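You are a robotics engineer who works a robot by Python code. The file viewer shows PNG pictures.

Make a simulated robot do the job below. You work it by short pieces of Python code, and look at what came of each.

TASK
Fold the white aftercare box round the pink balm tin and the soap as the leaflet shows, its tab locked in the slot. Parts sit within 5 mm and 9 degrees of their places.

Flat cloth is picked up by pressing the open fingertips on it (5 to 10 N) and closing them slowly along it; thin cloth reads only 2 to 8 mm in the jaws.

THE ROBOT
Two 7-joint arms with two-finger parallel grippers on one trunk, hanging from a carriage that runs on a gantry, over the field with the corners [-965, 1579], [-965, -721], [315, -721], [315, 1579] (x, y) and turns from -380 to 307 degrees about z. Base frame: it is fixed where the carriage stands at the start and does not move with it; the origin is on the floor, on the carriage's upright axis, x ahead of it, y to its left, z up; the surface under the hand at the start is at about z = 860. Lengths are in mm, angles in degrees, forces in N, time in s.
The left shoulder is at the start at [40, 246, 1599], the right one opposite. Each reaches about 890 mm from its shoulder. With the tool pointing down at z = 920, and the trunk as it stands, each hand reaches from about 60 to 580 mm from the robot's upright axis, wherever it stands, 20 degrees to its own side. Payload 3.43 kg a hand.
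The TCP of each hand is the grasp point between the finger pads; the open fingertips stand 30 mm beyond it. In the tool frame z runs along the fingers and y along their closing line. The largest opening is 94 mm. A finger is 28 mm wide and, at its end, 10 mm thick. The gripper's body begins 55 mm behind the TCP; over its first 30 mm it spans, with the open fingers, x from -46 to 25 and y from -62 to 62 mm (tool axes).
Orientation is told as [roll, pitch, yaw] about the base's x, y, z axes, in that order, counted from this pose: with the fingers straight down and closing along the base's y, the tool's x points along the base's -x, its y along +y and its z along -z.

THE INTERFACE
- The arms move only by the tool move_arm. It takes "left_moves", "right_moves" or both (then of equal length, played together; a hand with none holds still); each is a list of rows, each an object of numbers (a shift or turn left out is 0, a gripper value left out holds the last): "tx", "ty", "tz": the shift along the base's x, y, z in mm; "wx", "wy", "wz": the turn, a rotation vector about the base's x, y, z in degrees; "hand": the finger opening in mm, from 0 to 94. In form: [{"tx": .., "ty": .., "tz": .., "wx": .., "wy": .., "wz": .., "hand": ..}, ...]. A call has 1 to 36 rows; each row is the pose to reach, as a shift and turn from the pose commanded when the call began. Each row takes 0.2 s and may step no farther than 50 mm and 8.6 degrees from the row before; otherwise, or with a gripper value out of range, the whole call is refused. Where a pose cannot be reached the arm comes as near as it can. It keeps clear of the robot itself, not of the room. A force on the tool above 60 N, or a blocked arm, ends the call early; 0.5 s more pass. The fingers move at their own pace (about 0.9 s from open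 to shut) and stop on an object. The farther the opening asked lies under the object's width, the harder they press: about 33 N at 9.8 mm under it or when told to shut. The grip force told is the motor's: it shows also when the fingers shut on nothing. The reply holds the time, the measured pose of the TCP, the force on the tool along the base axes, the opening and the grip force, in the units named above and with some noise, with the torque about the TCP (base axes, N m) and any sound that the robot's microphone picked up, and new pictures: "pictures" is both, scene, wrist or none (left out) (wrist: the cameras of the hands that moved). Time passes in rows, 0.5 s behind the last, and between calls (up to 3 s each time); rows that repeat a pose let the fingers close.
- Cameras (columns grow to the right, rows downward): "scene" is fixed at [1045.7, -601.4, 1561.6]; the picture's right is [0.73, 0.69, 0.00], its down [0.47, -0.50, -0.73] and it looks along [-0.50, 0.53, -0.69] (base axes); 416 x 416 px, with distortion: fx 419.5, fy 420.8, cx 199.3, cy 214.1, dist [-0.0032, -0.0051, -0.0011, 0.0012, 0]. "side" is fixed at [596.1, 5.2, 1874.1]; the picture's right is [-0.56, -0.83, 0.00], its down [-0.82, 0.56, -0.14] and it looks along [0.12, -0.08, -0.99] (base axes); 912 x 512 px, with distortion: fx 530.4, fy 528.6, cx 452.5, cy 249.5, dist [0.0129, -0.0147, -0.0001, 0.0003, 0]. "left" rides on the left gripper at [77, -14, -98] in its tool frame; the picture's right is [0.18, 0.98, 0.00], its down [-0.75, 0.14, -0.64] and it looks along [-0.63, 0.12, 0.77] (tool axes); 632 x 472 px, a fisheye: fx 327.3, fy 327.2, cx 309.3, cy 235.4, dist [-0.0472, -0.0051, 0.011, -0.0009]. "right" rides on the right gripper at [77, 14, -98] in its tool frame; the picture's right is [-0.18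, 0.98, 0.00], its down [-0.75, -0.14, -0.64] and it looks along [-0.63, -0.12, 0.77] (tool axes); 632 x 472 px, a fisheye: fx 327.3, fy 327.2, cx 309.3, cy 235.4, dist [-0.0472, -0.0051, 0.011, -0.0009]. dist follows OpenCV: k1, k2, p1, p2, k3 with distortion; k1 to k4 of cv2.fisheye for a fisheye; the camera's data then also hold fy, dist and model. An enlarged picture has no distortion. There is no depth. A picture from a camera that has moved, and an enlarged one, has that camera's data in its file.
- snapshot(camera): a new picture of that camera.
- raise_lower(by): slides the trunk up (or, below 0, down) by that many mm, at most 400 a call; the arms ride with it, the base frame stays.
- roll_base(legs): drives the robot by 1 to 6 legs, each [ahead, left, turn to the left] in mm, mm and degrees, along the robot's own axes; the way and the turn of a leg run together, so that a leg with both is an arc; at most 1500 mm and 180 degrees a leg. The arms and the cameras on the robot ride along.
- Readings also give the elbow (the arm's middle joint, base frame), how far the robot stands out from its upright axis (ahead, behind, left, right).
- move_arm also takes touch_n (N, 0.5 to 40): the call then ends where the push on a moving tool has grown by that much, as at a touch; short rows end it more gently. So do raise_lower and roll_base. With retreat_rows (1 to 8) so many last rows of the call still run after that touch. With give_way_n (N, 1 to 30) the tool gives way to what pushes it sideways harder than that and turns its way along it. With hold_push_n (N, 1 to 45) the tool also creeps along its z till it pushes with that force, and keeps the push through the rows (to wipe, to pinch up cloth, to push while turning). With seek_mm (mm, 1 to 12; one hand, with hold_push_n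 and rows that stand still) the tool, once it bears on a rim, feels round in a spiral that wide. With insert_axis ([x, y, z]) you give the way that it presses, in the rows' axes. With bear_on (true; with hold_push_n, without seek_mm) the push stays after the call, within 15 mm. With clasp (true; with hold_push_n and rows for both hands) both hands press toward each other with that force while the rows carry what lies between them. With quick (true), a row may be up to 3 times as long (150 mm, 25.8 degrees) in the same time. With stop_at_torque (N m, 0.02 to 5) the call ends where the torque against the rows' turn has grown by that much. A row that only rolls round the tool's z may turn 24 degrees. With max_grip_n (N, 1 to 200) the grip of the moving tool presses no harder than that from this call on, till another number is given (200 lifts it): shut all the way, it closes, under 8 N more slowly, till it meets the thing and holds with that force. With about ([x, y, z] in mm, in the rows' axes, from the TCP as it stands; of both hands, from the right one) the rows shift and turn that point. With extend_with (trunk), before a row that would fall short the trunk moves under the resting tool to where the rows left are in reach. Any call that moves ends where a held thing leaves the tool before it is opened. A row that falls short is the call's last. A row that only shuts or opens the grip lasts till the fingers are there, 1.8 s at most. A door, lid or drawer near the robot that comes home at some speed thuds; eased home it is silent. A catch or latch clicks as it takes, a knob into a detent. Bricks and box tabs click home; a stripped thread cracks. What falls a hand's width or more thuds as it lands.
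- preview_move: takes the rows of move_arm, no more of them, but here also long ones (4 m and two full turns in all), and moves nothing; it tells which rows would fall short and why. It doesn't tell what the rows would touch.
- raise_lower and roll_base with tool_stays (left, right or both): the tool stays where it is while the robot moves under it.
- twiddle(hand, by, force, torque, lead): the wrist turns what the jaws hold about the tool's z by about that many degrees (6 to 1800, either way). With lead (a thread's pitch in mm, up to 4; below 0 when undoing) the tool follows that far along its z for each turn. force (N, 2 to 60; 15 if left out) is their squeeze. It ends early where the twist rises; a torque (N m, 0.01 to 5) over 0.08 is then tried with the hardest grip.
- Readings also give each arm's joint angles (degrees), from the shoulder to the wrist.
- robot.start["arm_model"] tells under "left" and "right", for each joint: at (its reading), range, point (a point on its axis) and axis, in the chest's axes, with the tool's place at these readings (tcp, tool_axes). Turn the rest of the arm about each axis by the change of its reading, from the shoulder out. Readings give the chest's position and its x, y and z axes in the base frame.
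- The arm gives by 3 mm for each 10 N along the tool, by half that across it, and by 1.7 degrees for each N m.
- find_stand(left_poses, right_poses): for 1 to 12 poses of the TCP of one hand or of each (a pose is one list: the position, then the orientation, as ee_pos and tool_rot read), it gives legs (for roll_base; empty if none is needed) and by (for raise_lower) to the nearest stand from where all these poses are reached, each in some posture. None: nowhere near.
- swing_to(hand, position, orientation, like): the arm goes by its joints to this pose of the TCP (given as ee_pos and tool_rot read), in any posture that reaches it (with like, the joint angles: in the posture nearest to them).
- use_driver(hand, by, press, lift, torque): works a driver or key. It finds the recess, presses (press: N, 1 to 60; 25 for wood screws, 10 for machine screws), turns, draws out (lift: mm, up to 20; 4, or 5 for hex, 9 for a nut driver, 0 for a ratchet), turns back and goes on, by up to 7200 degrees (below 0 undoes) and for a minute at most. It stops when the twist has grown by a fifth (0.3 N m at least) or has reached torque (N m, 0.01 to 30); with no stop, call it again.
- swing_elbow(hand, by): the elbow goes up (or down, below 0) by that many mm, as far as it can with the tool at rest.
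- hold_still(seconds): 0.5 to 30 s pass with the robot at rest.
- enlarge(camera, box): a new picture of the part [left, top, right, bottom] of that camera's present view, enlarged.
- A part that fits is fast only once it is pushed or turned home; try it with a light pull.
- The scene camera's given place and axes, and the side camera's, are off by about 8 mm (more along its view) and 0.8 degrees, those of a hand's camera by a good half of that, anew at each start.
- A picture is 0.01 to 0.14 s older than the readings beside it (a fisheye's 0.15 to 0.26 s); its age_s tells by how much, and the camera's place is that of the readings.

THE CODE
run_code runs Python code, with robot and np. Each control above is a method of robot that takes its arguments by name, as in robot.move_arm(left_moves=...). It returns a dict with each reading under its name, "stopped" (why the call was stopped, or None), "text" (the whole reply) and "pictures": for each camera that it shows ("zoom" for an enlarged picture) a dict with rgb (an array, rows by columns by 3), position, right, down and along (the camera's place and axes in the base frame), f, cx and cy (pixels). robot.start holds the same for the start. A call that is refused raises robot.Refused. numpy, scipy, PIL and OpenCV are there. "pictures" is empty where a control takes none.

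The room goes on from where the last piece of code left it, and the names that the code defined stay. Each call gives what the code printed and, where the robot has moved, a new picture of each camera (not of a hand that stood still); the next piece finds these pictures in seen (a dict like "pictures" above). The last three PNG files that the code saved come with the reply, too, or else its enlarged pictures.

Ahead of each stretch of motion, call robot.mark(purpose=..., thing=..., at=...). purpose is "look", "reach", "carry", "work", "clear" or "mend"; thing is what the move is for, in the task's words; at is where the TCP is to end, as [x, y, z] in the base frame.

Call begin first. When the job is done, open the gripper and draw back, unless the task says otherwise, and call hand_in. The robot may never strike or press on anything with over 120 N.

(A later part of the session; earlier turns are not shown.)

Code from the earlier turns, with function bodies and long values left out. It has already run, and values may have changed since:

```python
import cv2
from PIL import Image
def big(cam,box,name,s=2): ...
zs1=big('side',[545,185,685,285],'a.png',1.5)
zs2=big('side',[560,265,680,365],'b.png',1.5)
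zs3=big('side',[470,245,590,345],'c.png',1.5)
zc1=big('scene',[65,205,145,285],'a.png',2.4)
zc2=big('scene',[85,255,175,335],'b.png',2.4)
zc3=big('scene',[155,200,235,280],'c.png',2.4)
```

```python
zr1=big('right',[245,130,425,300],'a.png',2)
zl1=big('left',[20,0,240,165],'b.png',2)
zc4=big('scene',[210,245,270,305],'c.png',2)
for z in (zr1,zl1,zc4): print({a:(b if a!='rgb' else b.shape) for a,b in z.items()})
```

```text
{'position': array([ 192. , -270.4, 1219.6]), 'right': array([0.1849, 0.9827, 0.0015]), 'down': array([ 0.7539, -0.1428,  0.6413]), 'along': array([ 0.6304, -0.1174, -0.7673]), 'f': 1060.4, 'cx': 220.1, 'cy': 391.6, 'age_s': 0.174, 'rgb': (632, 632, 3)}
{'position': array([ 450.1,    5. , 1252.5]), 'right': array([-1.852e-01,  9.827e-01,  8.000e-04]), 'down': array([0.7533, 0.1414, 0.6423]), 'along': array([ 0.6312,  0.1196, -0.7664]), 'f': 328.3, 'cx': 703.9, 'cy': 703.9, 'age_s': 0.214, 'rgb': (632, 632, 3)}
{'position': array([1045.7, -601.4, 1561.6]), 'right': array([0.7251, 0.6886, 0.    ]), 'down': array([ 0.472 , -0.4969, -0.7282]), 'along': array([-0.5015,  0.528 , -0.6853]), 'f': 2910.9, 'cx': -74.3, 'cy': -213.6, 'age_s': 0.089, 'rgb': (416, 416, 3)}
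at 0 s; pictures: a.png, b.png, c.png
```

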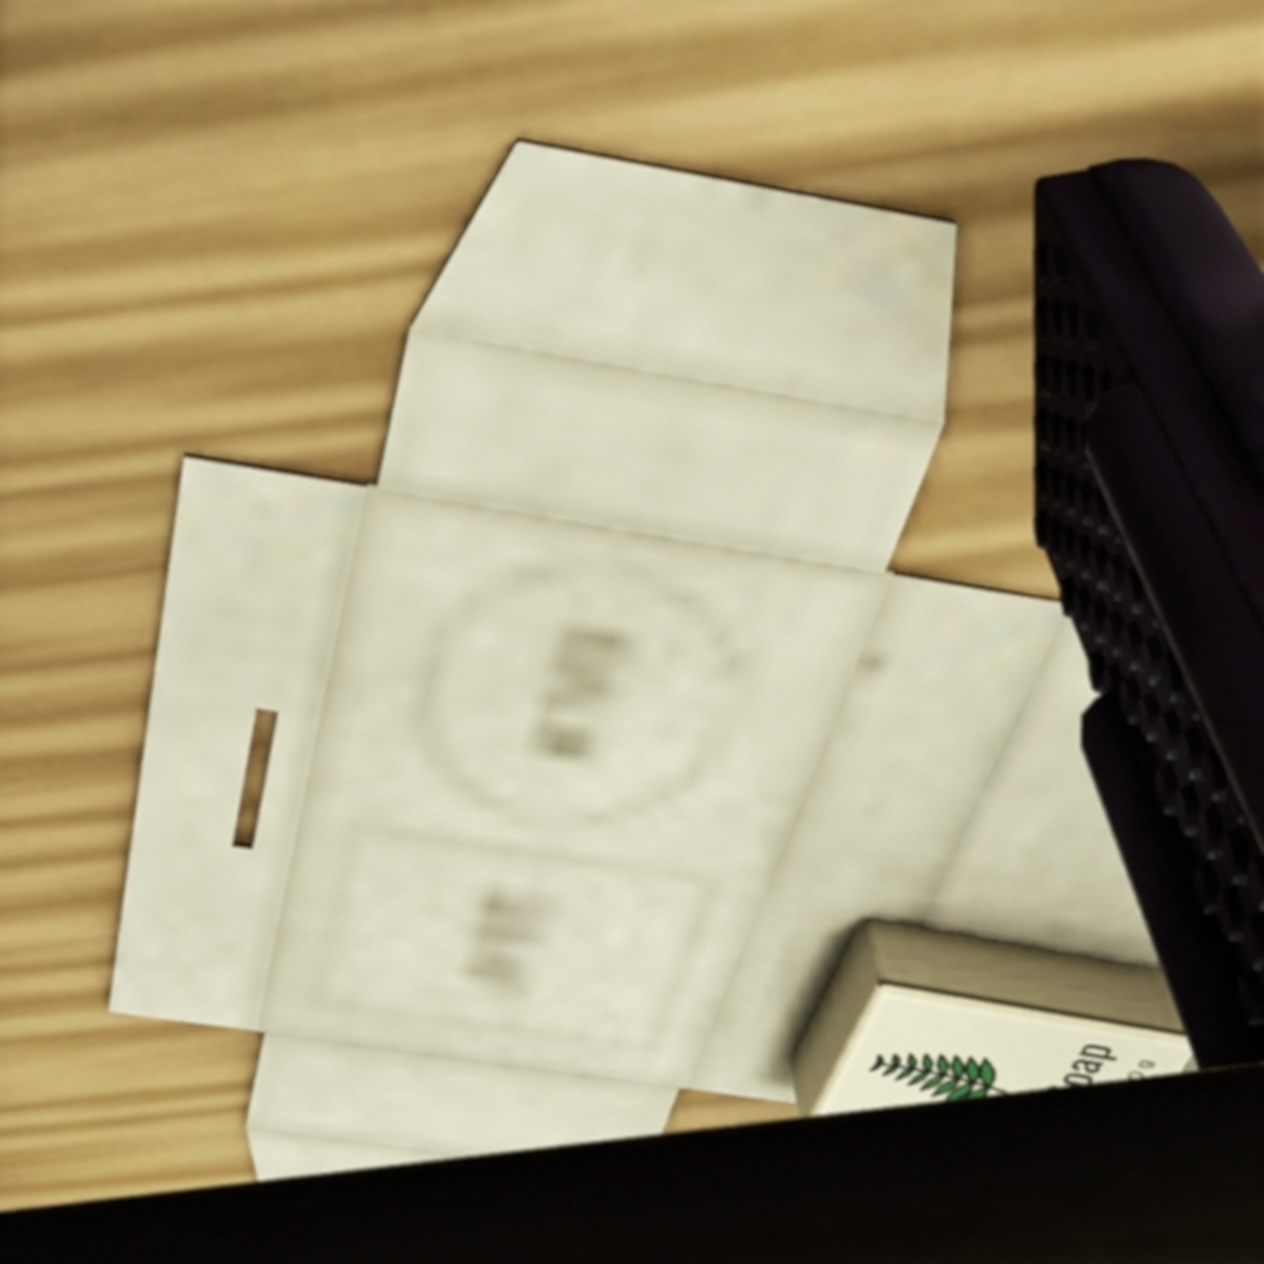

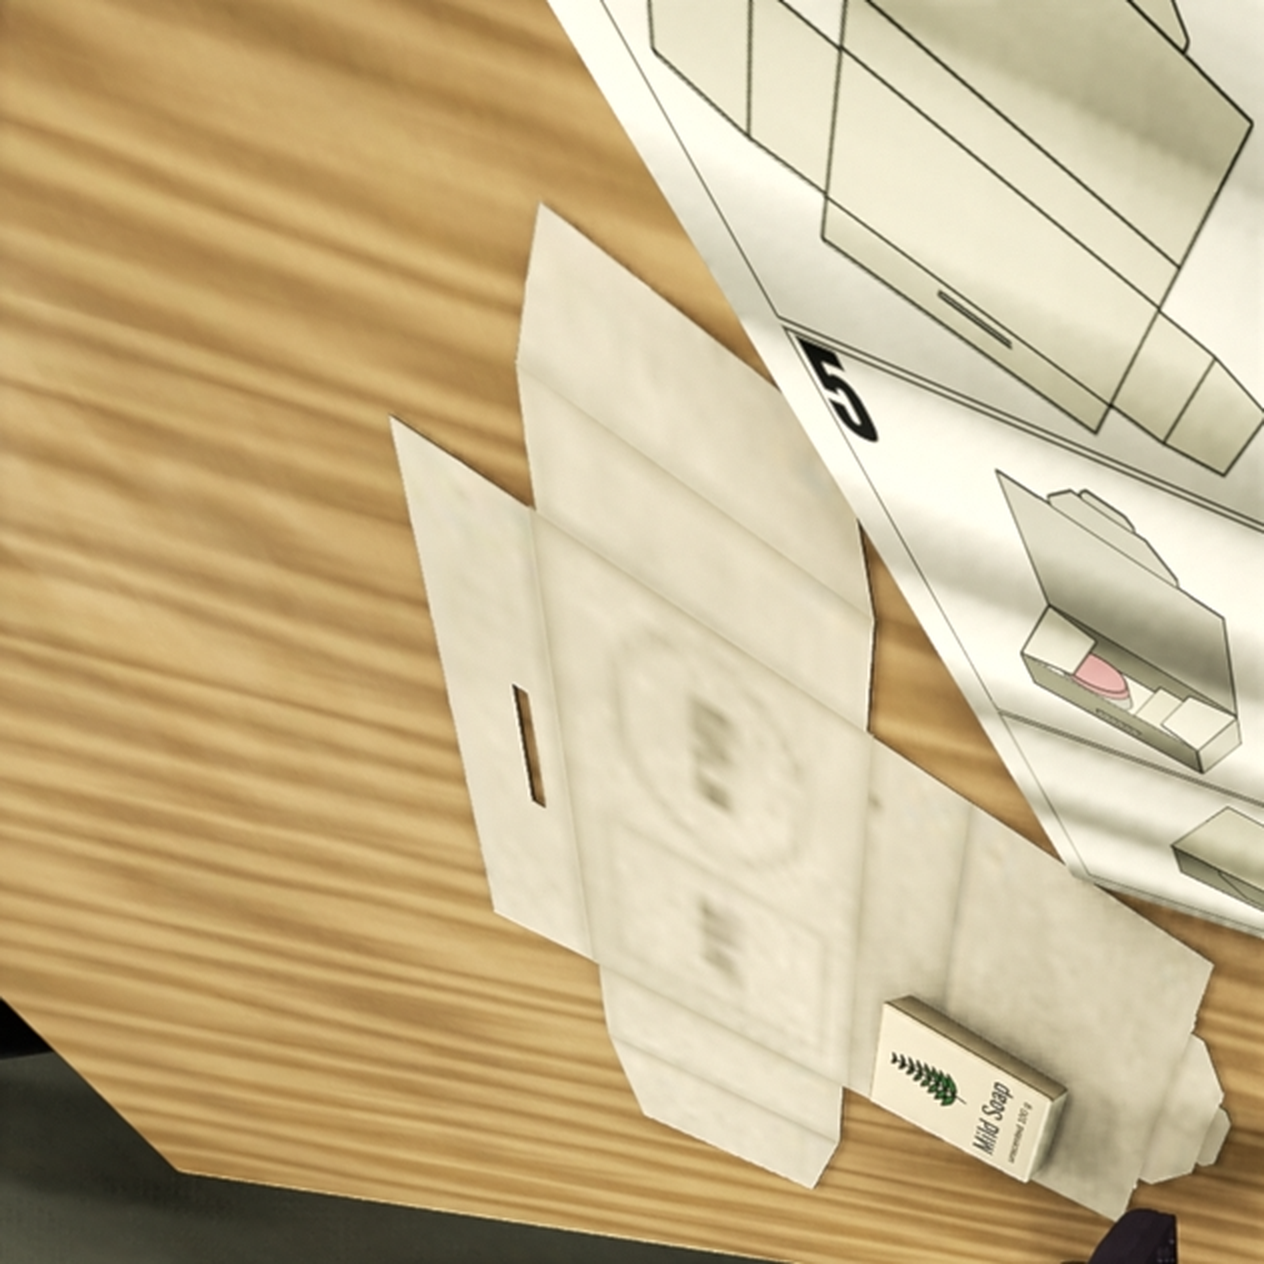

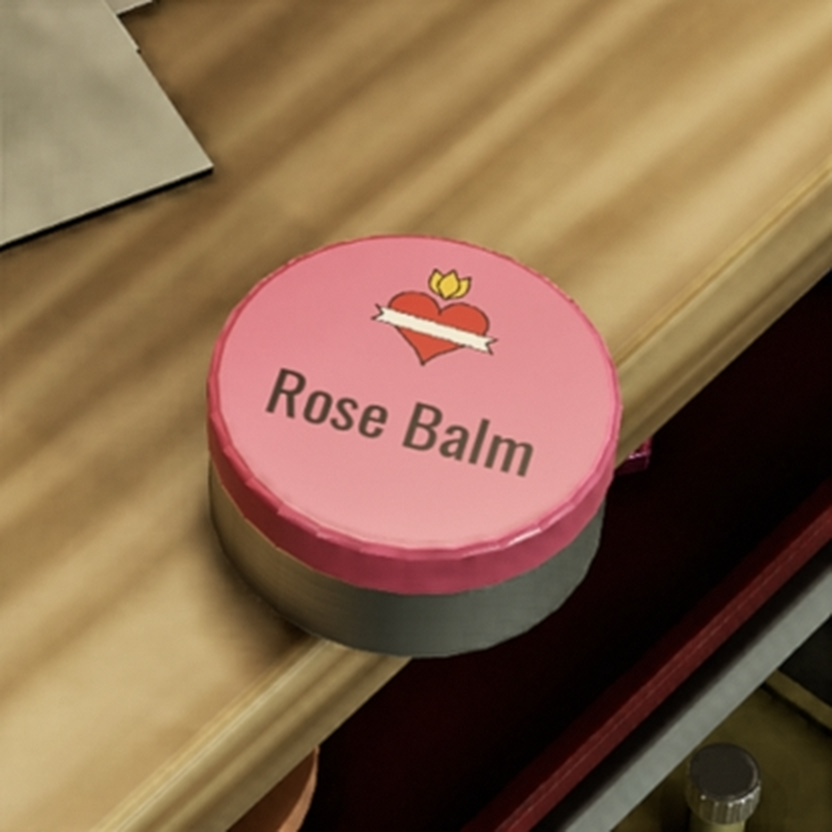

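```python
from scipy.optimize import least_squares
from scipy.spatial.transform import Rotation as Rot
np.set_printoptions(precision=1,suppress=True,linewidth=160)
obs=[]
def add(cam,z,s,d):
    for k,(u,v) in d.items():
        obs.append((cam,z,k,((u+.5)/s-.5,(v+.5)/s-.5)))
add('side',zs1,1.5,dict(DRb=(318,135),DRf=(629,66),WRb=(312,296),WRf=(716,206),BRb=(346,432),BRf=(752,341),FR=(901,310),SRi=(861,561),SRo=(878,558),SLi=(904,720),SLo=(922,717)))
add('side',zs2,1.5,dict(DLb=(601,741),DLf=(924,665),WLb=(511,590),WLf=(926,492),BLb=(473,446),BLf=(888,351),FL=(1036,315)))
add('side',zs3,1.5,dict(LR=(408,104),LL=(559,737),PR1=(412,246),PR2=(354,340),TR1=(343,374),TR2=(329,398),TL2=(352,501),TL1=(378,516),PL2=(401,544),PL1=(494,603),soRf=(936,34),soLf=(981,245),soLb=(666,304),soRb=(622,91)))
add('scene',zc1,2.4,dict(DLf=(259,213),DLb=(677,86),WLf=(247,373),WLb=(802,199),BLf=(294,503),BLb=(861,320),FL=(78,575),SLo=(286,767),SLi=(313,761),SRo=(346,942),SRi=(373,935)))
add('scene',zc2,2.4,dict(FR=(46,632),BRf=(260,558),WRf=(319,715),DRf=(455,872),DRb=(908,692),WRb=(889,497),BRb=(821,352)))
add('scene',zc3,2.4,dict(LL=(496,139),LR=(877,711),PL1=(611,240),PL2=(745,275),TL1=(785,294),TL2=(821,304),TR2=(885,395),TR1=(875,421),PR2=(869,455),PR1=(830,560),soRf=(148,811),soLf=(47,592),soLb=(476,462),soRb=(591,668)))
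add('right',zr1,2,dict(DLf=(517,141),DLb=(957,223),WLf=(410,328),WLb=(944,425),BLf=(377,486),BLb=(887,571),FL=(184,456),FR=(109,1010),SLo=(257,709),SLi=(277,712),SRo=(233,846),SRi=(252,848),BRf=(264,1033),BRb=(679,1089),WRf=(247,1125),soLf=(880,983)))
add('left',zl1,2,dict(DLf=(540,203),WLf=(517,361),WLb=(874,622),BLf=(535,510),BLb=(867,731),FL=(389,414),FR=(495,910),DRf=(645,1113),DRb=(816,1188),WRb=(839,1140),LL=(1213,965),soLf=(886,1003),soRb=(1028,1182)))
cams=['side','scene','right','left']
def camRT(z,c):
    R=np.array([z['right'],z['down'],z['along']],float)
    U,_,Vt=np.linalg.svd(R); R=U@Vt
    # correction in the camera's own axes
    R2=Rot.from_rotvec(np.radians(c[3:])).as_matrix()@R
    return R2,np.array(z['position'])+R.T@c[:3]
def proj(z,c,P):
    R,t=camRT(z,c); q=(np.atleast_2d(P)-t)@R.T
    return np.c_[z['f']*q[:,0]/q[:,2]+z['cx'],z['f']*q[:,1]/q[:,2]+z['cy']]
def ray(z,c,uv):
    R,t=camRT(z,c); d=R.T@np.array([(uv[0]-z['cx'])/z['f'],(uv[1]-z['cy'])/z['f'],1]); return t,d/np.linalg.norm(d)
def onz(z,c,uv,h):
    t,d=ray(z,c,uv); return t+d*(h-t[2])/d[2]
names=sorted({o[2] for o in obs})
P0=np.array([onz(*[(o[1],np.zeros(6),o[3],860) for o in obs if o[2]==n][0]) for n in names])
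def res(x):
    C=x[:24].reshape(4,6); P=x[24:].reshape(-1,3); r=[]
    for cam,z,k,uv in obs:
        r+=list((proj(z,C[cams.index(cam)],P[names.index(k)])[0]-uv)/0.8)
    for i,c in enumerate(cams):
        s=1 if i<2 else .55
        r+=list(C[i,:3]/(np.array([5,5,8])*s))+list(C[i,3:]/(.5*s))
    return np.array(r)
sol=least_squares(res,np.r_[np.zeros(24),P0.ravel()])
C=dict(zip(cams,sol.x[:24].reshape(4,6))); PT=dict(zip(names,sol.x[24:].reshape(-1,3)))
print(np.sqrt(np.mean(sol.fun**2)))
for c in cams: print(c,np.round(C[c],2).tolist())
for n in names: print(n,PT[n])
```

```text
0.45597337731827975
side [-2.6, -2.68, -2.19, -0.26, -0.31, 0.29]
scene [-5.82, 6.06, 10.05, 0.2, 0.73, -0.36]
right [0.4, 0.29, -2.52, 0.23, -0.08, 0.28]
left [0.76, 0.85, -0.97, 0.28, -0.07, -0.23]
BLb [ 453.2 -224.2  856.5]
BLf [ 414.  -324.   856.5]
BRb [ 604.6 -283.6  856.7]
BRf [ 565.4 -383.4  856.5]
DLb [ 377.7 -207.7  856.5]
DLf [ 347.7 -284.7  856.5]
DRb [ 671.  -322.9  856.9]
DRf [ 640.9 -399.9  857. ]
FL [ 400.2 -360.4  856.4]
FR [ 550.5 -419.4  856.9]
LL [510.1 -81.  856.6]
LR [ 660.4 -140.1  856.5]
PL1 [546.  -86.4 856.8]
PL2 [570.8 -75.7 856.4]
PR1 [ 630.7 -120.   857.1]
PR2 [619.  -94.9 856.5]
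SLi [ 466.5 -356.9  856.7]
SLo [ 464.5 -360.9  857.1]
SRi [ 504.7 -372.1  856.5]
SRo [ 502.9 -376.1  856.9]
TL1 [579.8 -74.7 856.8]
TL2 [586.4 -71.6 856.3]
TR1 [613.7 -87.7 856.3]
TR2 [610.7 -81.4 856.3]
WLb [ 419.9 -211.2  856.7]
WLf [ 380.7 -310.8  856.3]
WRb [ 637.8 -297.1  856.5]
WRf [ 598.9 -396.5  856.3]
soLb [ 583.1 -160.7  879.7]
soLf [ 551.2 -233.4  879.8]
soRb [ 631.9 -182.1  880.6]
soRf [ 600.  -254.8  880.6]
at 0 s; pictures: none, as the robot has not moved
```

```python
O=(PT['BLb']+PT['BLf']+PT['BRb']+PT['BRf'])/4
U=(PT['BRf']+PT['BRb']-PT['BLf']-PT['BLb']); U[2]=0; U/=np.linalg.norm(U); V=np.array([-U[1],U[0],0]); Z=np.array([0,0,1.])
print(O,np.degrees(np.arctan2(U[1],U[0])))
def tob(P): P=np.asarray(P)-O; return np.stack([P@U,P@V,P@Z],-1)
for n in names: print(n,tob(PT[n]))
S0=robot.start['pictures']
def und(p,uv):
    K=np.array([[p['f'],0,p['cx']],[0,p.get('fy',p['f']),p['cy']],[0,0,1]]); a=np.array([[uv]],float)
    if p.get('model')=='fisheye': n=cv2.fisheye.undistortPoints(a,K,np.array(p['dist'],float))[0,0]
    elif 'dist' in p: n=cv2.undistortPoints(a,K,np.array(p['dist'],float))[0,0]
    else: return uv
    return (n[0]*p['f']+p['cx'],n[1]*p['f']+p['cy'])
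for n,uv in dict(t1=(697,81),t2=(837,258),t3=(267,367),tray1=(429,277),tray2=(472,327),tray3=(393,400),tray4=(348,347),st1=(551,334),st2=(351,446)).items():
    print(n,onz(S0['side'],C['side'],und(S0['side'],uv),856))
def tri(l):
    A=np.zeros((3,3));b=np.zeros(3)
    for z,c,uv in l:
        t,d=ray(z,c,uv); M=np.eye(3)-np.outer(d,d); A+=M;b+=M@t
    P=np.linalg.solve(A,b)
    return P,[round(float(np.linalg.norm(np.cross(P-ray(z,c,uv)[0],ray(z,c,uv)[1]))),2) for z,c,uv in l]
print('stand top',tri([(S0['side'],C['side'],und(S0['side'],(640,433))),(S0['scene'],C['scene'],und(S0['scene'],(116,93)))]))
print('stand foot',onz(S0['scene'],C['scene'],und(S0['scene'],(124,181)),856))
# rectified top view of the base panel
def rect(z,c,ur,vr,h,s=5,O_=None,U_=None):
    O_=O if O_ is None else O_; U_=U if U_ is None else U_; V_=np.array([-U_[1],U_[0],0])
    uu,vv=np.meshgrid(np.arange(ur[0],ur[1],1/s),np.arange(vr[1],vr[0],-1/s))
    P=O_+uu[...,None]*U_+vv[...,None]*V_+h*Z
    q=proj(z,c,P.reshape(-1,3)).reshape(uu.shape+(2,)).astype(np.float32)
    return cv2.remap(z['rgb'],q[...,0],q[...,1],cv2.INTER_CUBIC)
zb=robot.enlarge(camera='side',box=[560,220,660,330])['pictures']['zoom']
im=rect(zb,C['side'],(-100,100),(-70,70),0,6)
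g=cv2.GaussianBlur(cv2.cvtColor(im,cv2.COLOR_RGB2GRAY).astype(np.float32),(0,0),3)
g2=np.clip((g-cv2.GaussianBlur(g,(0,0),40))*10+160,0,255).astype(np.uint8); g2=cv2.cvtColor(g2,cv2.COLOR_GRAY2RGB)
for u in range(-100,100,10):
    cv2.line(g2,((u+100)*6,0),((u+100)*6,15),(255,0,0),1); cv2.putText(g2,str(u),((u+100)*6-10,28),0,.4,(255,0,0))
for v in range(-70,70,10):
    cv2.line(g2,(0,(70-v)*6),(15,(70-v)*6),(255,0,0),1); cv2.putText(g2,str(v),(17,(70-v)*6+4),0,.4,(255,0,0))
Image.fromarray(g2).save('a.png')
zt=big('side',[460,195,520,250],'b.png',1.3)
print({a:(b if a!='rgb' else b.shape) for a,b in zt.items()})
zf=big('scene',[0,75,80,155],'c.png',2.2)
```

```text
[ 509.3 -303.8  856.6] -21.425207269533526
BLb [-81.3  53.6  -0. ]
BLf [-81.4 -53.6  -0. ]
BRb [81.4 53.6  0.1]
BRf [ 81.3 -53.6  -0. ]
DLb [-157.7   41.3   -0. ]
DLf [-157.4  -41.3   -0.1]
DRb [157.4  41.3   0.3]
DRf [157.6 -41.4   0.5]
FL [-80.9 -92.5  -0.2]
FR [ 80.6 -92.5   0.3]
LL [-80.7 207.7   0. ]
LR [ 80.8 207.6  -0. ]
PL1 [-45.3 215.8   0.3]
PL2 [-26.1 234.8  -0.1]
PR1 [ 45.8 215.5   0.6]
PR2 [ 25.7 234.5  -0. ]
SLi [-20.5 -65.1   0.1]
SLo [-20.8 -69.5   0.5]
SRi [ 20.6 -65.2  -0. ]
SRo [ 20.4 -69.6   0.3]
TL1 [-18.1 239.    0.3]
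TL2 [-13.1 244.3  -0.2]
TR1 [ 18.2 239.3  -0.3]
TR2 [ 13.1 244.1  -0.3]
WLb [-117.    53.5    0.1]
WLf [-117.2  -53.5   -0.3]
WRb [117.2  53.2  -0. ]
WRf [117.3 -53.5  -0.2]
soLb [ 16.4 160.2  23.1]
soLf [13.3 80.9 23.2]
soRb [ 69.7 158.1  24.1]
soRf [66.5 78.8 24. ]
t1 [ 729. -692.  856.]
t2 [ 287.4 -692.2  856. ]
t3 [730.3 330.6 856. ]
tray1 [701.  -15.5 856. ]
tray2 [575.5 -30.  856. ]
tray3 [546.9 168.3 856. ]
tray4 [676.2 185.2 856. ]
st1 [ 480.3 -146.8  856. ]
st2 [521.5 277.2 856. ]
stand top (array([ 332.9, -130.6, 1121.8]), [1.67, 1.67])
stand foot [ 292.7 -124.9  856. ]
{'position': array([ 596.1,    5.2, 1874.1]), 'right': array([-0.6, -0.8,  0. ]), 'down': array([-0.8,  0.6, -0.1]), 'along': array([ 0.1, -0.1, -1. ]), 'f': 4940.0, 'cx': 106.4, 'cy': 509.0, 'age_s': 0.083, 'rgb': (514, 912, 3)}
at 0 s; pictures: a.png, b.png, c.png
```

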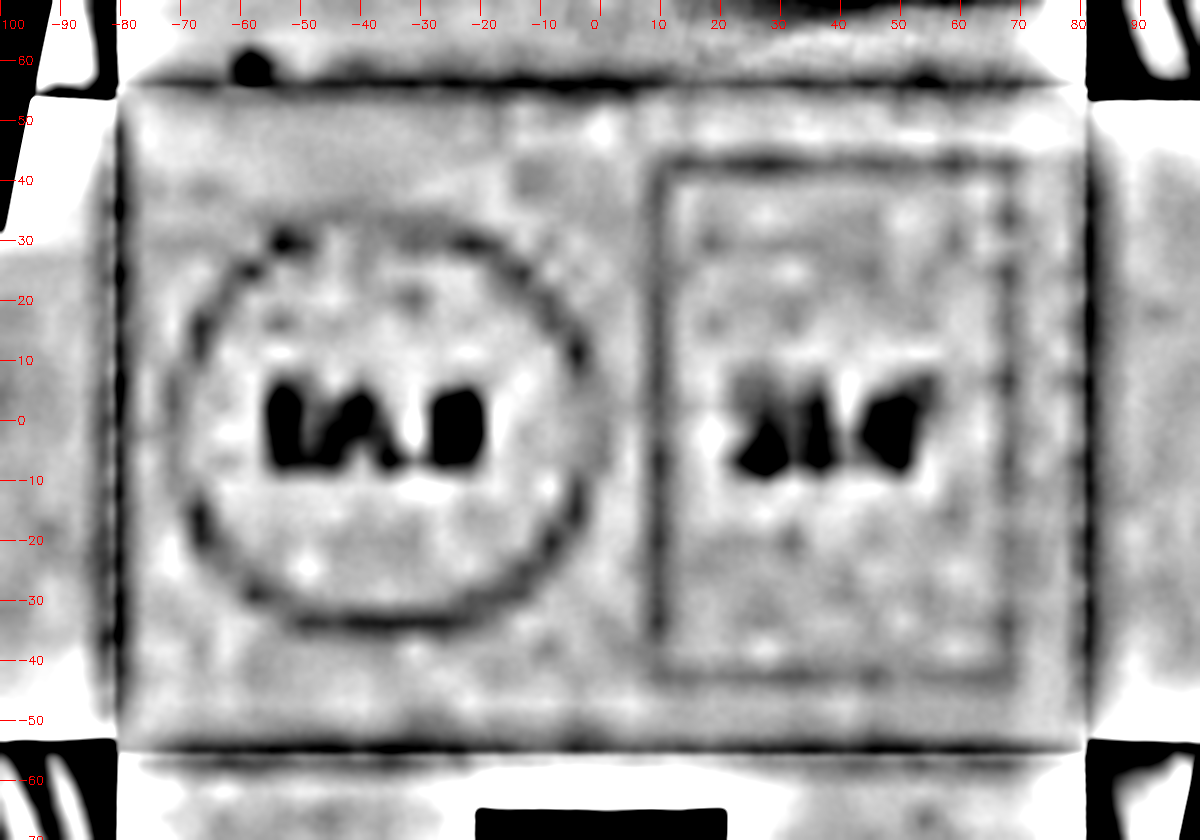

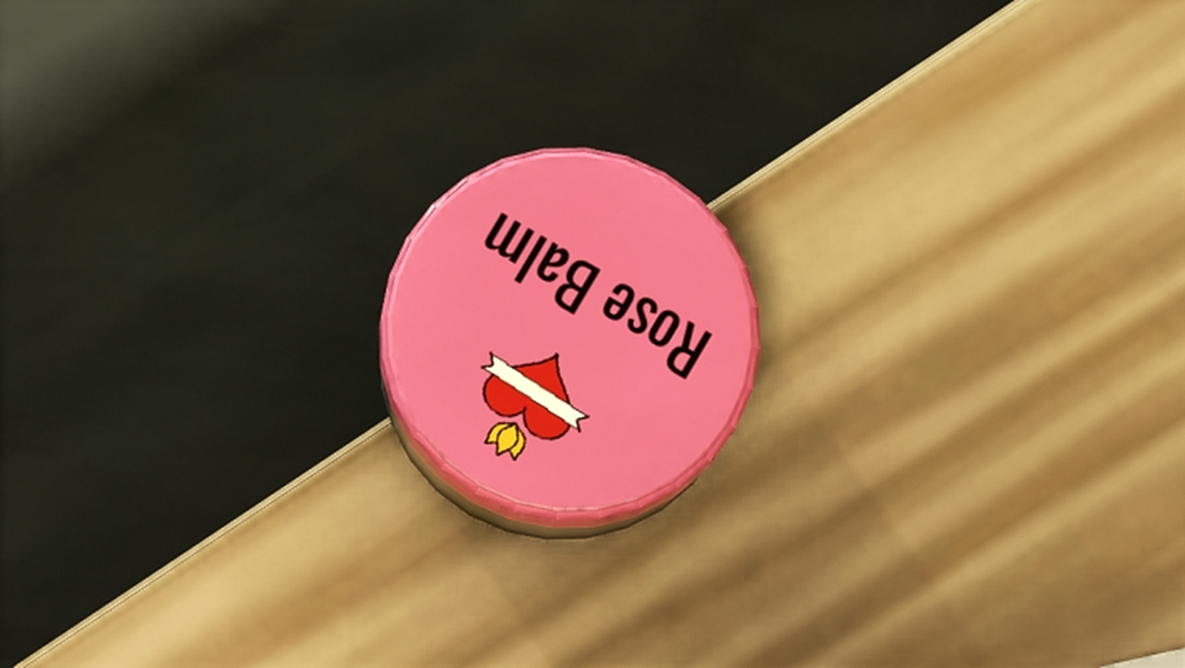

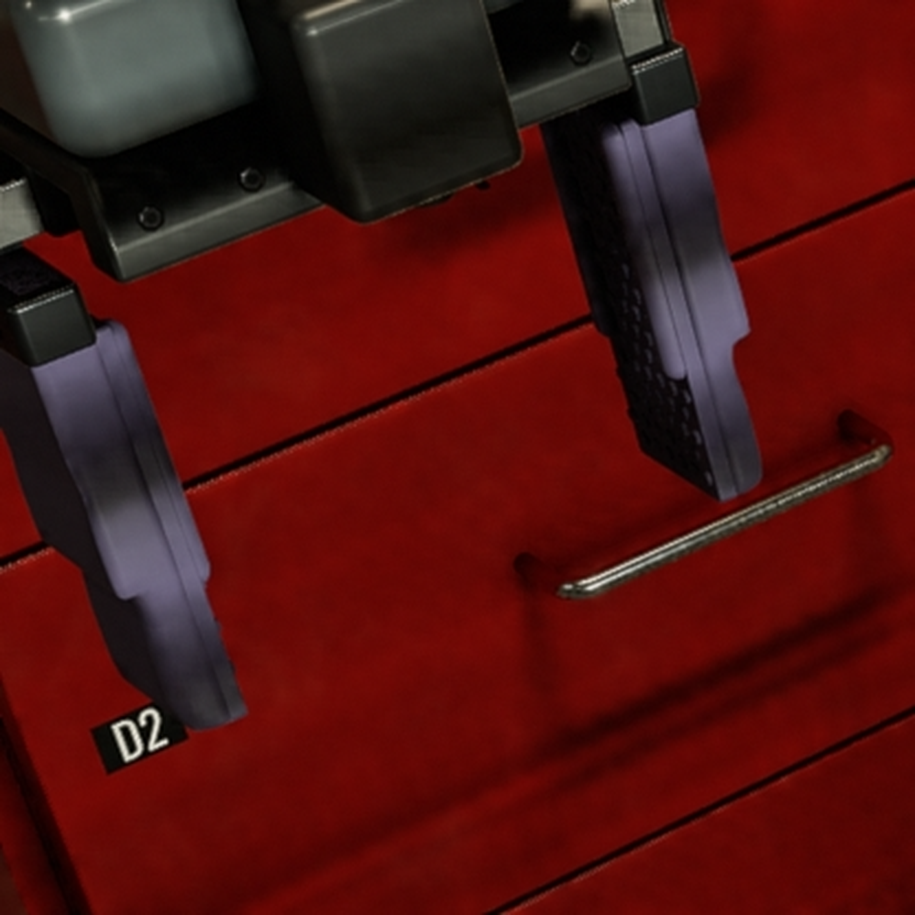

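```python
def sc(uv,s): return ((uv[0]+.5)/s-.5,(uv[1]+.5)/s-.5)
P,e=tri([(zt,C['side'],sc((556,353),1.3)),(zc4,C['scene'],sc((421,366),2))]); print(P,e)
P2,e=tri([(zt,C['side'],sc((503,457),1.3)),(zc4,C['scene'],sc((452,269),2))]); print(P2,e)
h=P[2]-2
pts=np.array([onz(zt,C['side'],sc(uv,1.3),h) for uv in [(380,330),(570,148),(760,330),(436,200),(708,207),(700,470),(570,520),(440,470)]])
A=np.c_[2*pts[:,:2],np.ones(len(pts))]; s=np.linalg.lstsq(A,(pts[:,:2]**2).sum(1),rcond=None)[0]
print('tin',s[:2],2*np.sqrt(s[2]+s[0]**2+s[1]**2))
pts=np.array([onz(zc4,C['scene'],sc(uv,2),h) for uv in [(208,400),(410,236),(622,410),(415,562),(280,510),(560,515),(270,275),(560,290)]])
A=np.c_[2*pts[:,:2],np.ones(len(pts))]; s=np.linalg.lstsq(A,(pts[:,:2]**2).sum(1),rcond=None)[0]
print('tin',s[:2],2*np.sqrt(s[2]+s[0]**2+s[1]**2))
z=big('right',[150,165,230,245],'a.png',1.4)
z=big('right',[380,135,460,215],'b.png',1.4)
z=big('side',[700,380,790,460],'c.png',1.4)
```

```text
[ 720.9 -163.6  880.3] [0.25, 0.25]
[ 712.2 -146.8  880.6] [0.26, 0.26]
tin [ 722.8 -167.4] 60.16890442258703
tin [ 722.2 -167. ] 59.80181625016516
at 0 s; pictures: a.png, b.png, c.png
```

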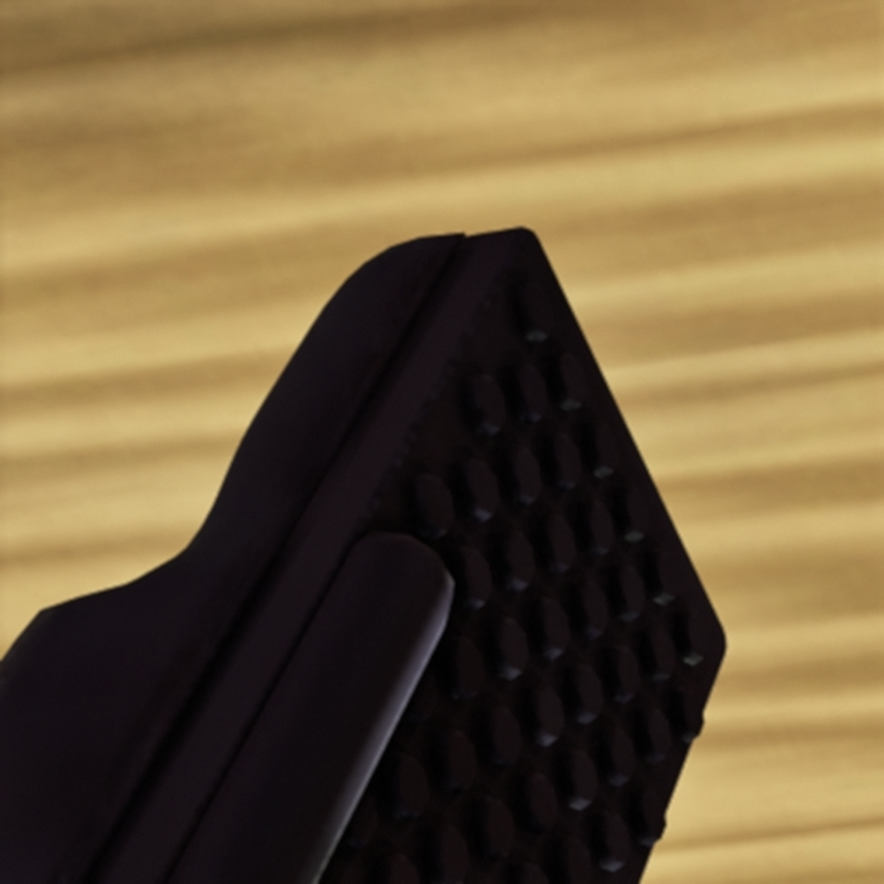

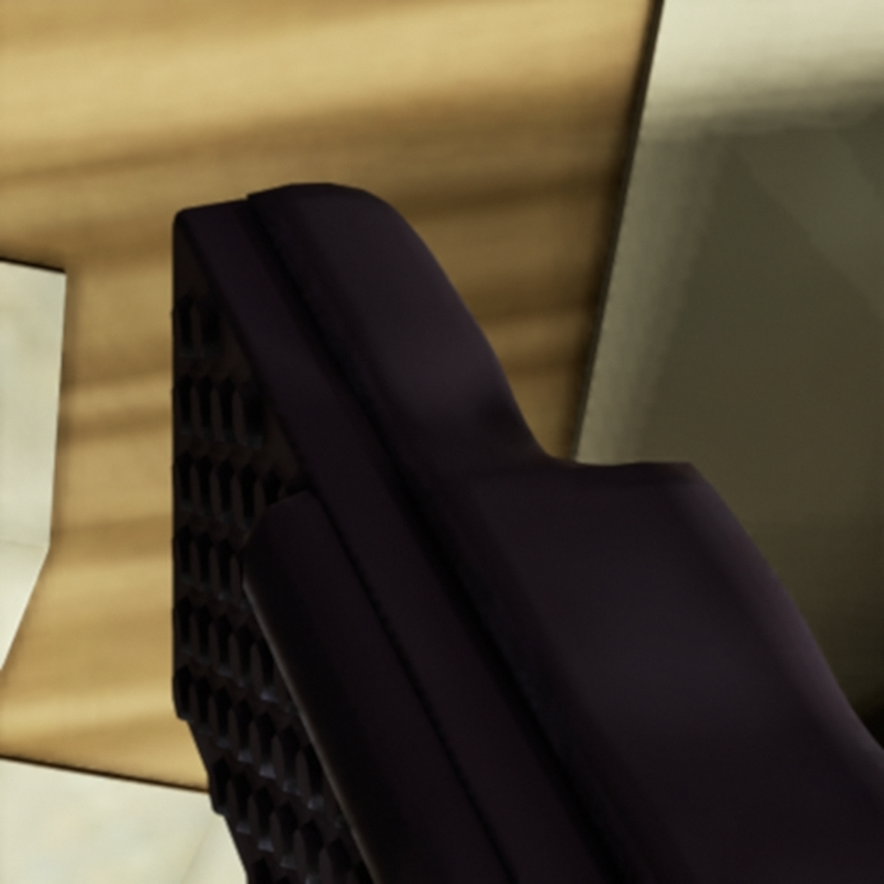

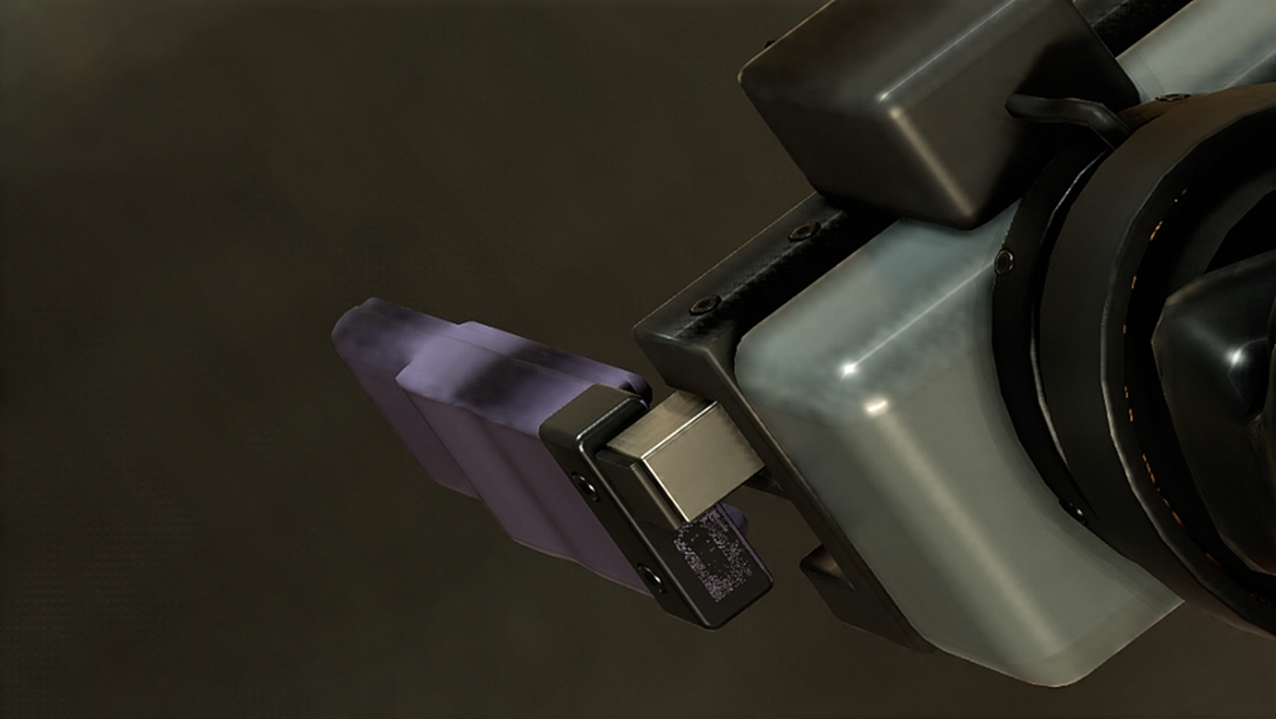

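```python
AM=robot.start['arm_model']
R0=np.diag([-1.,1,-1])
def rpy2R(r): return Rot.from_euler('xyz',r,degrees=True).as_matrix()@R0
def R2rpy(R): return Rot.from_matrix(R@R0.T).as_euler('xyz',degrees=True)
def fk(h,q):
    m=AM[h]; R=np.eye(3); t=np.zeros(3); pts=[]
    for a,p,ax,qq in zip(m['at'],m['point'],m['axis'],q):
        p=np.array(p); ax=np.array(ax); ax=ax/np.linalg.norm(ax)
        pts.append(R@p+t)
        Rj=Rot.from_rotvec(ax*np.radians(qq-a)).as_matrix()
        t=t+R@(p-Rj@p); R=R@Rj
    return R@np.array(m['tcp'])+t,R@np.array(m['tool_axes']).T,np.array(pts)
def ik(h,P,R,st,q0=None,w=.02):
    x,y,hd,zc=st; Rc=Rot.from_euler('z',hd,degrees=True).as_matrix()
    Pc=Rc.T@(np.array(P)-[x,y,zc]); Rr=Rc.T@R
    rg=np.array(AM[h]['range']); mid=np.array([10,20,0,70,0,-40,0.]); 
    q0=np.array(AM[h]['at']) if q0 is None else q0
    def f(q):
        p,r,_=fk(h,q); return np.r_[p-Pc,200*Rot.from_matrix(r@Rr.T).as_rotvec(),w*(q-mid)*[1,1,1,.3,1,1,.1]]
    s=least_squares(f,np.clip(q0,rg[:,0]+1,rg[:,1]-1),bounds=(rg[:,0],rg[:,1]))
    return s.x,np.linalg.norm(s.fun[:6]),fk(h,s.x)[2]@Rc.T+[x,y,zc]
ZT=855.5
def W(u,v,z): return np.array([O[0],O[1],ZT])+u*U+v*V+z*Z
YB=np.degrees(np.arctan2(U[1],U[0]))
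def TR(psi,tu=0,tv=0):
    # psi: yaw from the box's u axis; tu/tv: fingers lean to point toward +u / +v
    return Rot.from_rotvec(np.radians(tv)*U-np.radians(tu)*V).as_matrix()@rpy2R([0,0,YB+psi])
keys=[('right','tin',[722.5,-167.2,890],rpy2R([0,0,27])),('right','tin up',[722.5,-167.2,960],rpy2R([0,0,27])),('left','soap',W(41.5,119.5,35),TR(88)),
('left','soap pl',W(39,0,35),TR(90)),('right','tin pl',W(-36,0,35),TR(0)),('left','flap',W(-160,0,30),TR(0)),('right','flap',W(160,0,30),TR(180)),
('left','dust',W(-65,0,60),TR(0,20)),('right','dust',W(65,0,60),TR(180,-20)),('right','lid',W(0,255,30),TR(90)),('right','lid up',W(0,60,220),TR(90)),('right','tab',W(0,20,190),TR(180,0,100)),
('left','front',W(0,-100,30),TR(90)),('left','front45',W(-65,-85,45),TR(90,20,45)),('right','lock',W(0,-85,40),TR(180,0,50))]
for st in [(313,-620,60,1450),(313,-620,60,1400),(313,-560,55,1480),(313,-680,66,1380)]:
    print(st)
    for h,n,P,R in keys:
        q,e,pts=ik(h,P,R,st); print('  ',h,n,np.round(q).astype(int),round(e,1),np.round(pts[3]))
```

```text
(313, -620, 60, 1450)
   right tin [ 36  -7 -10  40  -2 -76  47] 0.0 [ 618. -495. 1195.]
   right tin up [ 32  -6 -10  58  -2 -90  47] 0.0 [ 612. -511. 1181.]
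   left soap [ 24 -14 -29  54  -3 -82  41] 0.0 [ 280. -373. 1163.]
   left soap pl [  8  -6 -40  78  -7 -88  56] 0.0 [ 204. -431. 1122.]
   right tin pl [  4  -3 -38  84  -6 -89 126] 0.0 [ 537. -646. 1116.]
   left flap [-11   3 -17 101  -4 -89 -61] 0.0 [  93. -487. 1112.]
   right flap [ -5   1 -11  94  -3 -90 -84] 0.0 [ 547. -706. 1110.]
   left dust [-14 -19  -4 102  -3 -85 -79] 0.0 [ 194. -560. 1133.]
   right dust [  -7  -20    0   97    2  -93 -103] 0.0 [ 443. -659. 1130.]
   right lid [ 51 -20 -15  10   0 -58  16] 33.4 [ 572. -418. 1275.]
   right lid up [  13   -8  -31  101    0 -115   23] 4.9 [ 542. -589. 1132.]
   right tab [ -28   -7  -28   96   12   30 -105] 0.0 [ 433. -796. 1142.]
   left front [ -4   4 -47  95  -9 -90  65] 0.0 [ 119. -462. 1110.]
   left front45 [-38   1 -31 106  20 -18  10] 0.0 [  35. -632. 1168.]
   right lock [ -37   -5  -32  101   27  -14 -105] 0.0 [ 415. -842. 1166.]
(313, -620, 60, 1400)
   right tin [ 32  -6 -10  54  -3 -87  47] 0.0 [ 613. -509. 1133.]
   right tin up [ 32  -6 -10  66  -2 -98  46] 0.0 [ 610. -511. 1130.]
   left soap [ 22 -13 -28  65  -5 -91  43] 0.0 [ 273. -377. 1108.]
   left soap pl [  7  -7 -39  87  -8 -96  56] 0.0 [ 203. -436. 1071.]
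   right tin pl [  4  -4 -37  92  -7 -97 126] 0.0 [ 533. -648. 1066.]
   left flap [-11   3 -17 109  -2 -97 -62] 0.0 [  92. -489. 1062.]
   right flap [ -5   1 -12 102  -1 -97 -86] 0.0 [ 546. -707. 1060.]
   left dust [-14 -18  -9 109   3 -93 -80] 0.0 [ 189. -559. 1081.]
   right dust [  -7  -18   -4  105    6 -100 -102] 0.0 [ 446. -663. 1078.]
   right lid [ 55 -21 -14  10   0 -65  16] 14.4 [ 573. -407. 1245.]
   right lid up [  13   -8  -31  107    0 -115   23] 30.4 [ 542. -588. 1082.]
   right tab [ -30   -5  -32  106   14   23 -107] 0.0 [ 434. -810. 1095.]
   left front [ -5   3 -46 103 -10 -98  65] 0.0 [ 119. -470. 1060.]
   left front45 [-41   1 -33 116  24 -24   5] 0.0 [  26. -644. 1128.]
   right lock [ -40   -5  -35  111   30  -19 -111] 0.0 [ 407. -855. 1126.]
(313, -560, 55, 1480)
   right tin [ 28  -7 -13  47  -2 -76  45] 0.0 [ 606. -489. 1199.]
   right tin up [ 25  -6 -13  64  -3 -89  45] 0.0 [ 599. -506. 1188.]
   left soap [ 16 -10 -32  62  -3 -81  48] 0.0 [ 263. -333. 1170.]
   left soap pl [  4  -3 -45  80  -6 -85  65] 0.0 [ 193. -372. 1145.]
   right tin pl [  0   1 -44  86  -6 -85 126] 0.0 [ 537. -643. 1141.]
   left flap [-19   8 -21 103  -6 -83 -48] 0.0 [  58. -430. 1151.]
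   right flap [-10   3 -13  94  -5 -85 -86] 0.0 [ 530. -695. 1141.]
   left dust [-23 -15  -7 104 -14 -77 -63] 0.0 [ 152. -519. 1167.]
   right dust [ -13  -20    0   98    0  -90 -108] 0.0 [ 420. -638. 1162.]
   right lid [ 47 -22 -19  10   0 -57  15] 20.1 [ 568. -389. 1288.]
   right lid up [   5   -6  -34  106   -5 -114   25] 0.0 [ 528. -591. 1149.]
   right tab [ -32   -3  -28   95    7   36 -104] 0.0 [ 421. -779. 1180.]
   left front [ -4   7 -56  93  -8 -85  77] 0.0 [ 117. -381. 1140.]
   left front45 [-44  -3 -32 100  24  -7  10] 0.0 [  39. -579. 1217.]
   right lock [ -41   -1  -31   99   21   -9 -103] 0.0 [ 406. -822. 1207.]
(313, -680, 66, 1380)
   right tin [ 40  -5  -6  45  -2 -85  49] 0.0 [ 624. -510. 1142.]
   right tin up [ 39  -5  -6  58  -1 -97  48] 0.0 [ 621. -515. 1137.]
   left soap [ 34 -18 -26  49  -4 -87  36] 0.0 [ 295. -409. 1132.]
   left soap pl [ 14 -11 -36  79  -7 -97  47] 0.0 [ 224. -483. 1067.]
   right tin pl [  9  -7 -32  88  -6 -99 125] 0.0 [ 535. -647. 1054.]
   left flap [   0    0  -16  100   -2 -100  -70] 0.0 [ 126. -520. 1041.]
   right flap [   1    0   -9  100    0 -100  -84] 0.0 [ 563. -711. 1042.]
   left dust [ -2 -19  -7 101   3 -98 -84] 0.0 [ 217. -574. 1060.]
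   right dust [   0  -19   -1  101    7 -102  -98] 0.0 [ 467. -673. 1059.]
   right lid [ 58 -17 -10  10   0 -64  17] 31.6 [ 576. -436. 1237.]
   right lid up [  20  -10  -25  100    0 -115   24] 32.4 [ 547. -586. 1079.]
   right tab [ -24   -9  -30  104   18   19 -108] 0.0 [ 446. -815. 1065.]
   left front [   0   -2  -42   99   -8 -100   52] 0.0 [ 141. -537. 1042.]
   left front45 [-31   4 -32 116  18 -35   8] 0.0 [  37. -682. 1077.]
   right lock [ -34  -11  -34  110   36  -23 -114] 0.0 [ 415. -861. 1093.]
at 0 s; pictures: none, as the robot has not moved
```

```python
st0=robot.start['robot x, y, heading']
th=57-st0[2]; ch=np.array([311-st0[0],-570-st0[1]])
a=np.radians(st0[2]+th/2); leg=np.array([[np.cos(a),np.sin(a)],[-np.sin(a),np.cos(a)]])@ch/np.sinc(th/360)
print(leg,th)
robot.mark(purpose='reach',thing='soap',at=[583,-118,1035])
r=robot.roll_base(legs=[[float(leg[0]),float(leg[1]),float(th)]])
print(r['stopped'],r['robot x, y, heading'],r['left_ee_pos'],r['right_ee_pos'])
if r['stopped'] is None and np.hypot(r['left_ee_pos'][0]-583,r['left_ee_pos'][1]+118)<40:
    r=robot.raise_lower(by=-120)
print(r['text'])
```

```text
[   0.6 -674.4] 56.7
None [302.1, -563.9, 56.3] [577.8, -114.9, 1153.6] [688.4, -498.5, 1122.1]
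clock: 5.8
left_ee_pos: [579.3, -114.2, 1034.9]
left_tool_rot: [0.0, 0.0, 56.5]
left_ft_force: [0.1, -0.3, 0.3]
left_ft_torque: [-0.01, -0.01, 0.05]
left_opening: 94.0
left_finger_force: 0.1
left_joint angles: [23.8, -10.4, -23.3, 74.8, 2.3, -100.7, 23.1]
left_elbow: [268.9, -302.6, 1186.1]
right_ee_pos: [688.8, -498.9, 1000.4]
right_tool_rot: [0.0, 0.0, 56.4]
right_ft_force: [-0.7, -0.3, -0.4]
right_ft_torque: [0.03, -0.04, -0.03]
right_opening: 94.1
right_finger_force: 0.0
right_joint angles: [-27.6, 1.2, 2.8, 126.7, 14.5, -99.4, -16.2]
right_elbow: [468.9, -778.1, 1162.5]
trunk travel left (down, up): [-632.0, 149.0]
robot x, y, heading: [302.3, -564.2, 56.3]
stands out: [577.0, 151.0, 313.0, 347.0]
chest position: [304.2, -564.5, 1479.1]
chest axes: [[0.5534, 0.8329, 0.0], [-0.8329, 0.5534, 0.0], [0.0, 0.0, 1.0]]
at 6 s; pictures: scene, right, left, side
```

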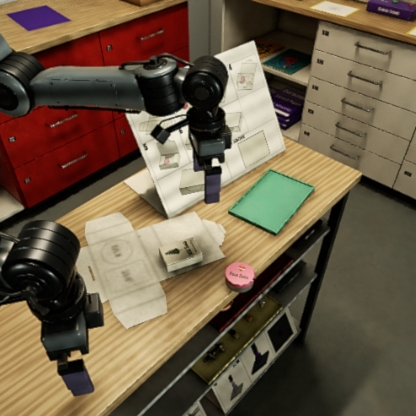

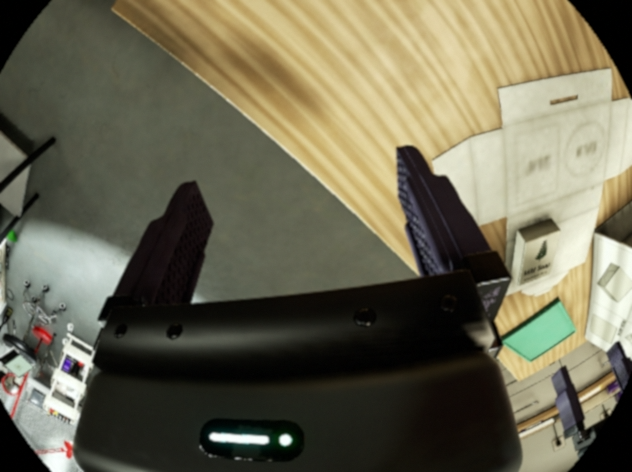

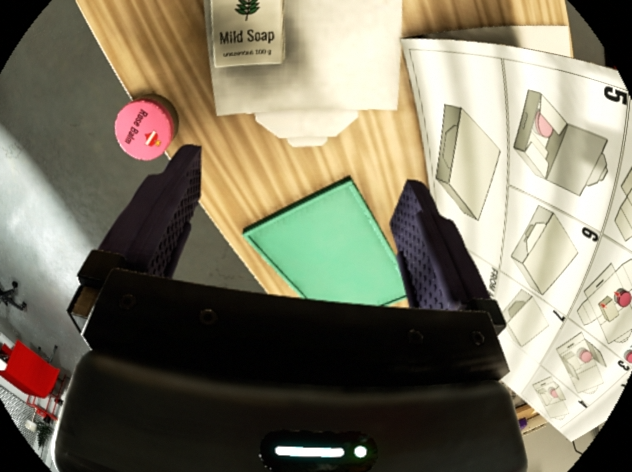

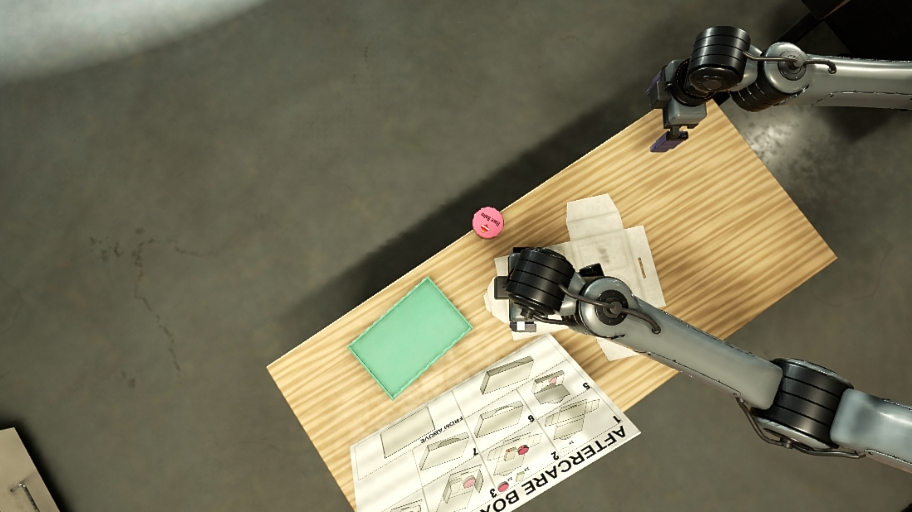

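```python
s=robot.snapshot(camera='left'); print(s.keys()); print(s['text'])
def overlay(z,c,pts,name,s=1.5,lines=None):
    im=cv2.resize(z['rgb'],None,fx=s,fy=s,interpolation=cv2.INTER_CUBIC)
    for n,P in pts.items():
        R,t=camRT(z,c)
        if (np.asarray(P)-t)@R[2]<5: continue
        q=(proj(z,c,P)[0]+.5)*s-.5
        if abs(q).max()<5000:
            cv2.circle(im,(int(round(q[0])),int(round(q[1]))),2,(255,0,0),-1); cv2.putText(im,n,(int(q[0])+4,int(q[1])-4),0,.4,(0,0,255))
    Image.fromarray(im).save(name)
zl2=robot.enlarge(camera='left',box=[200,0,410,160])['pictures']['zoom']; overlay(zl2,C['left'],PT,'a.png',1.8)
zr2=robot.enlarge(camera='right',box=[425,55,632,300])['pictures']['zoom']; overlay(zr2,C['right'],PT,'b.png',1.8)
```

```text
dict_keys(['stopped', 'text', 'taken', 'pictures'])
taken
at 6 s; pictures: a.png, b.png
```

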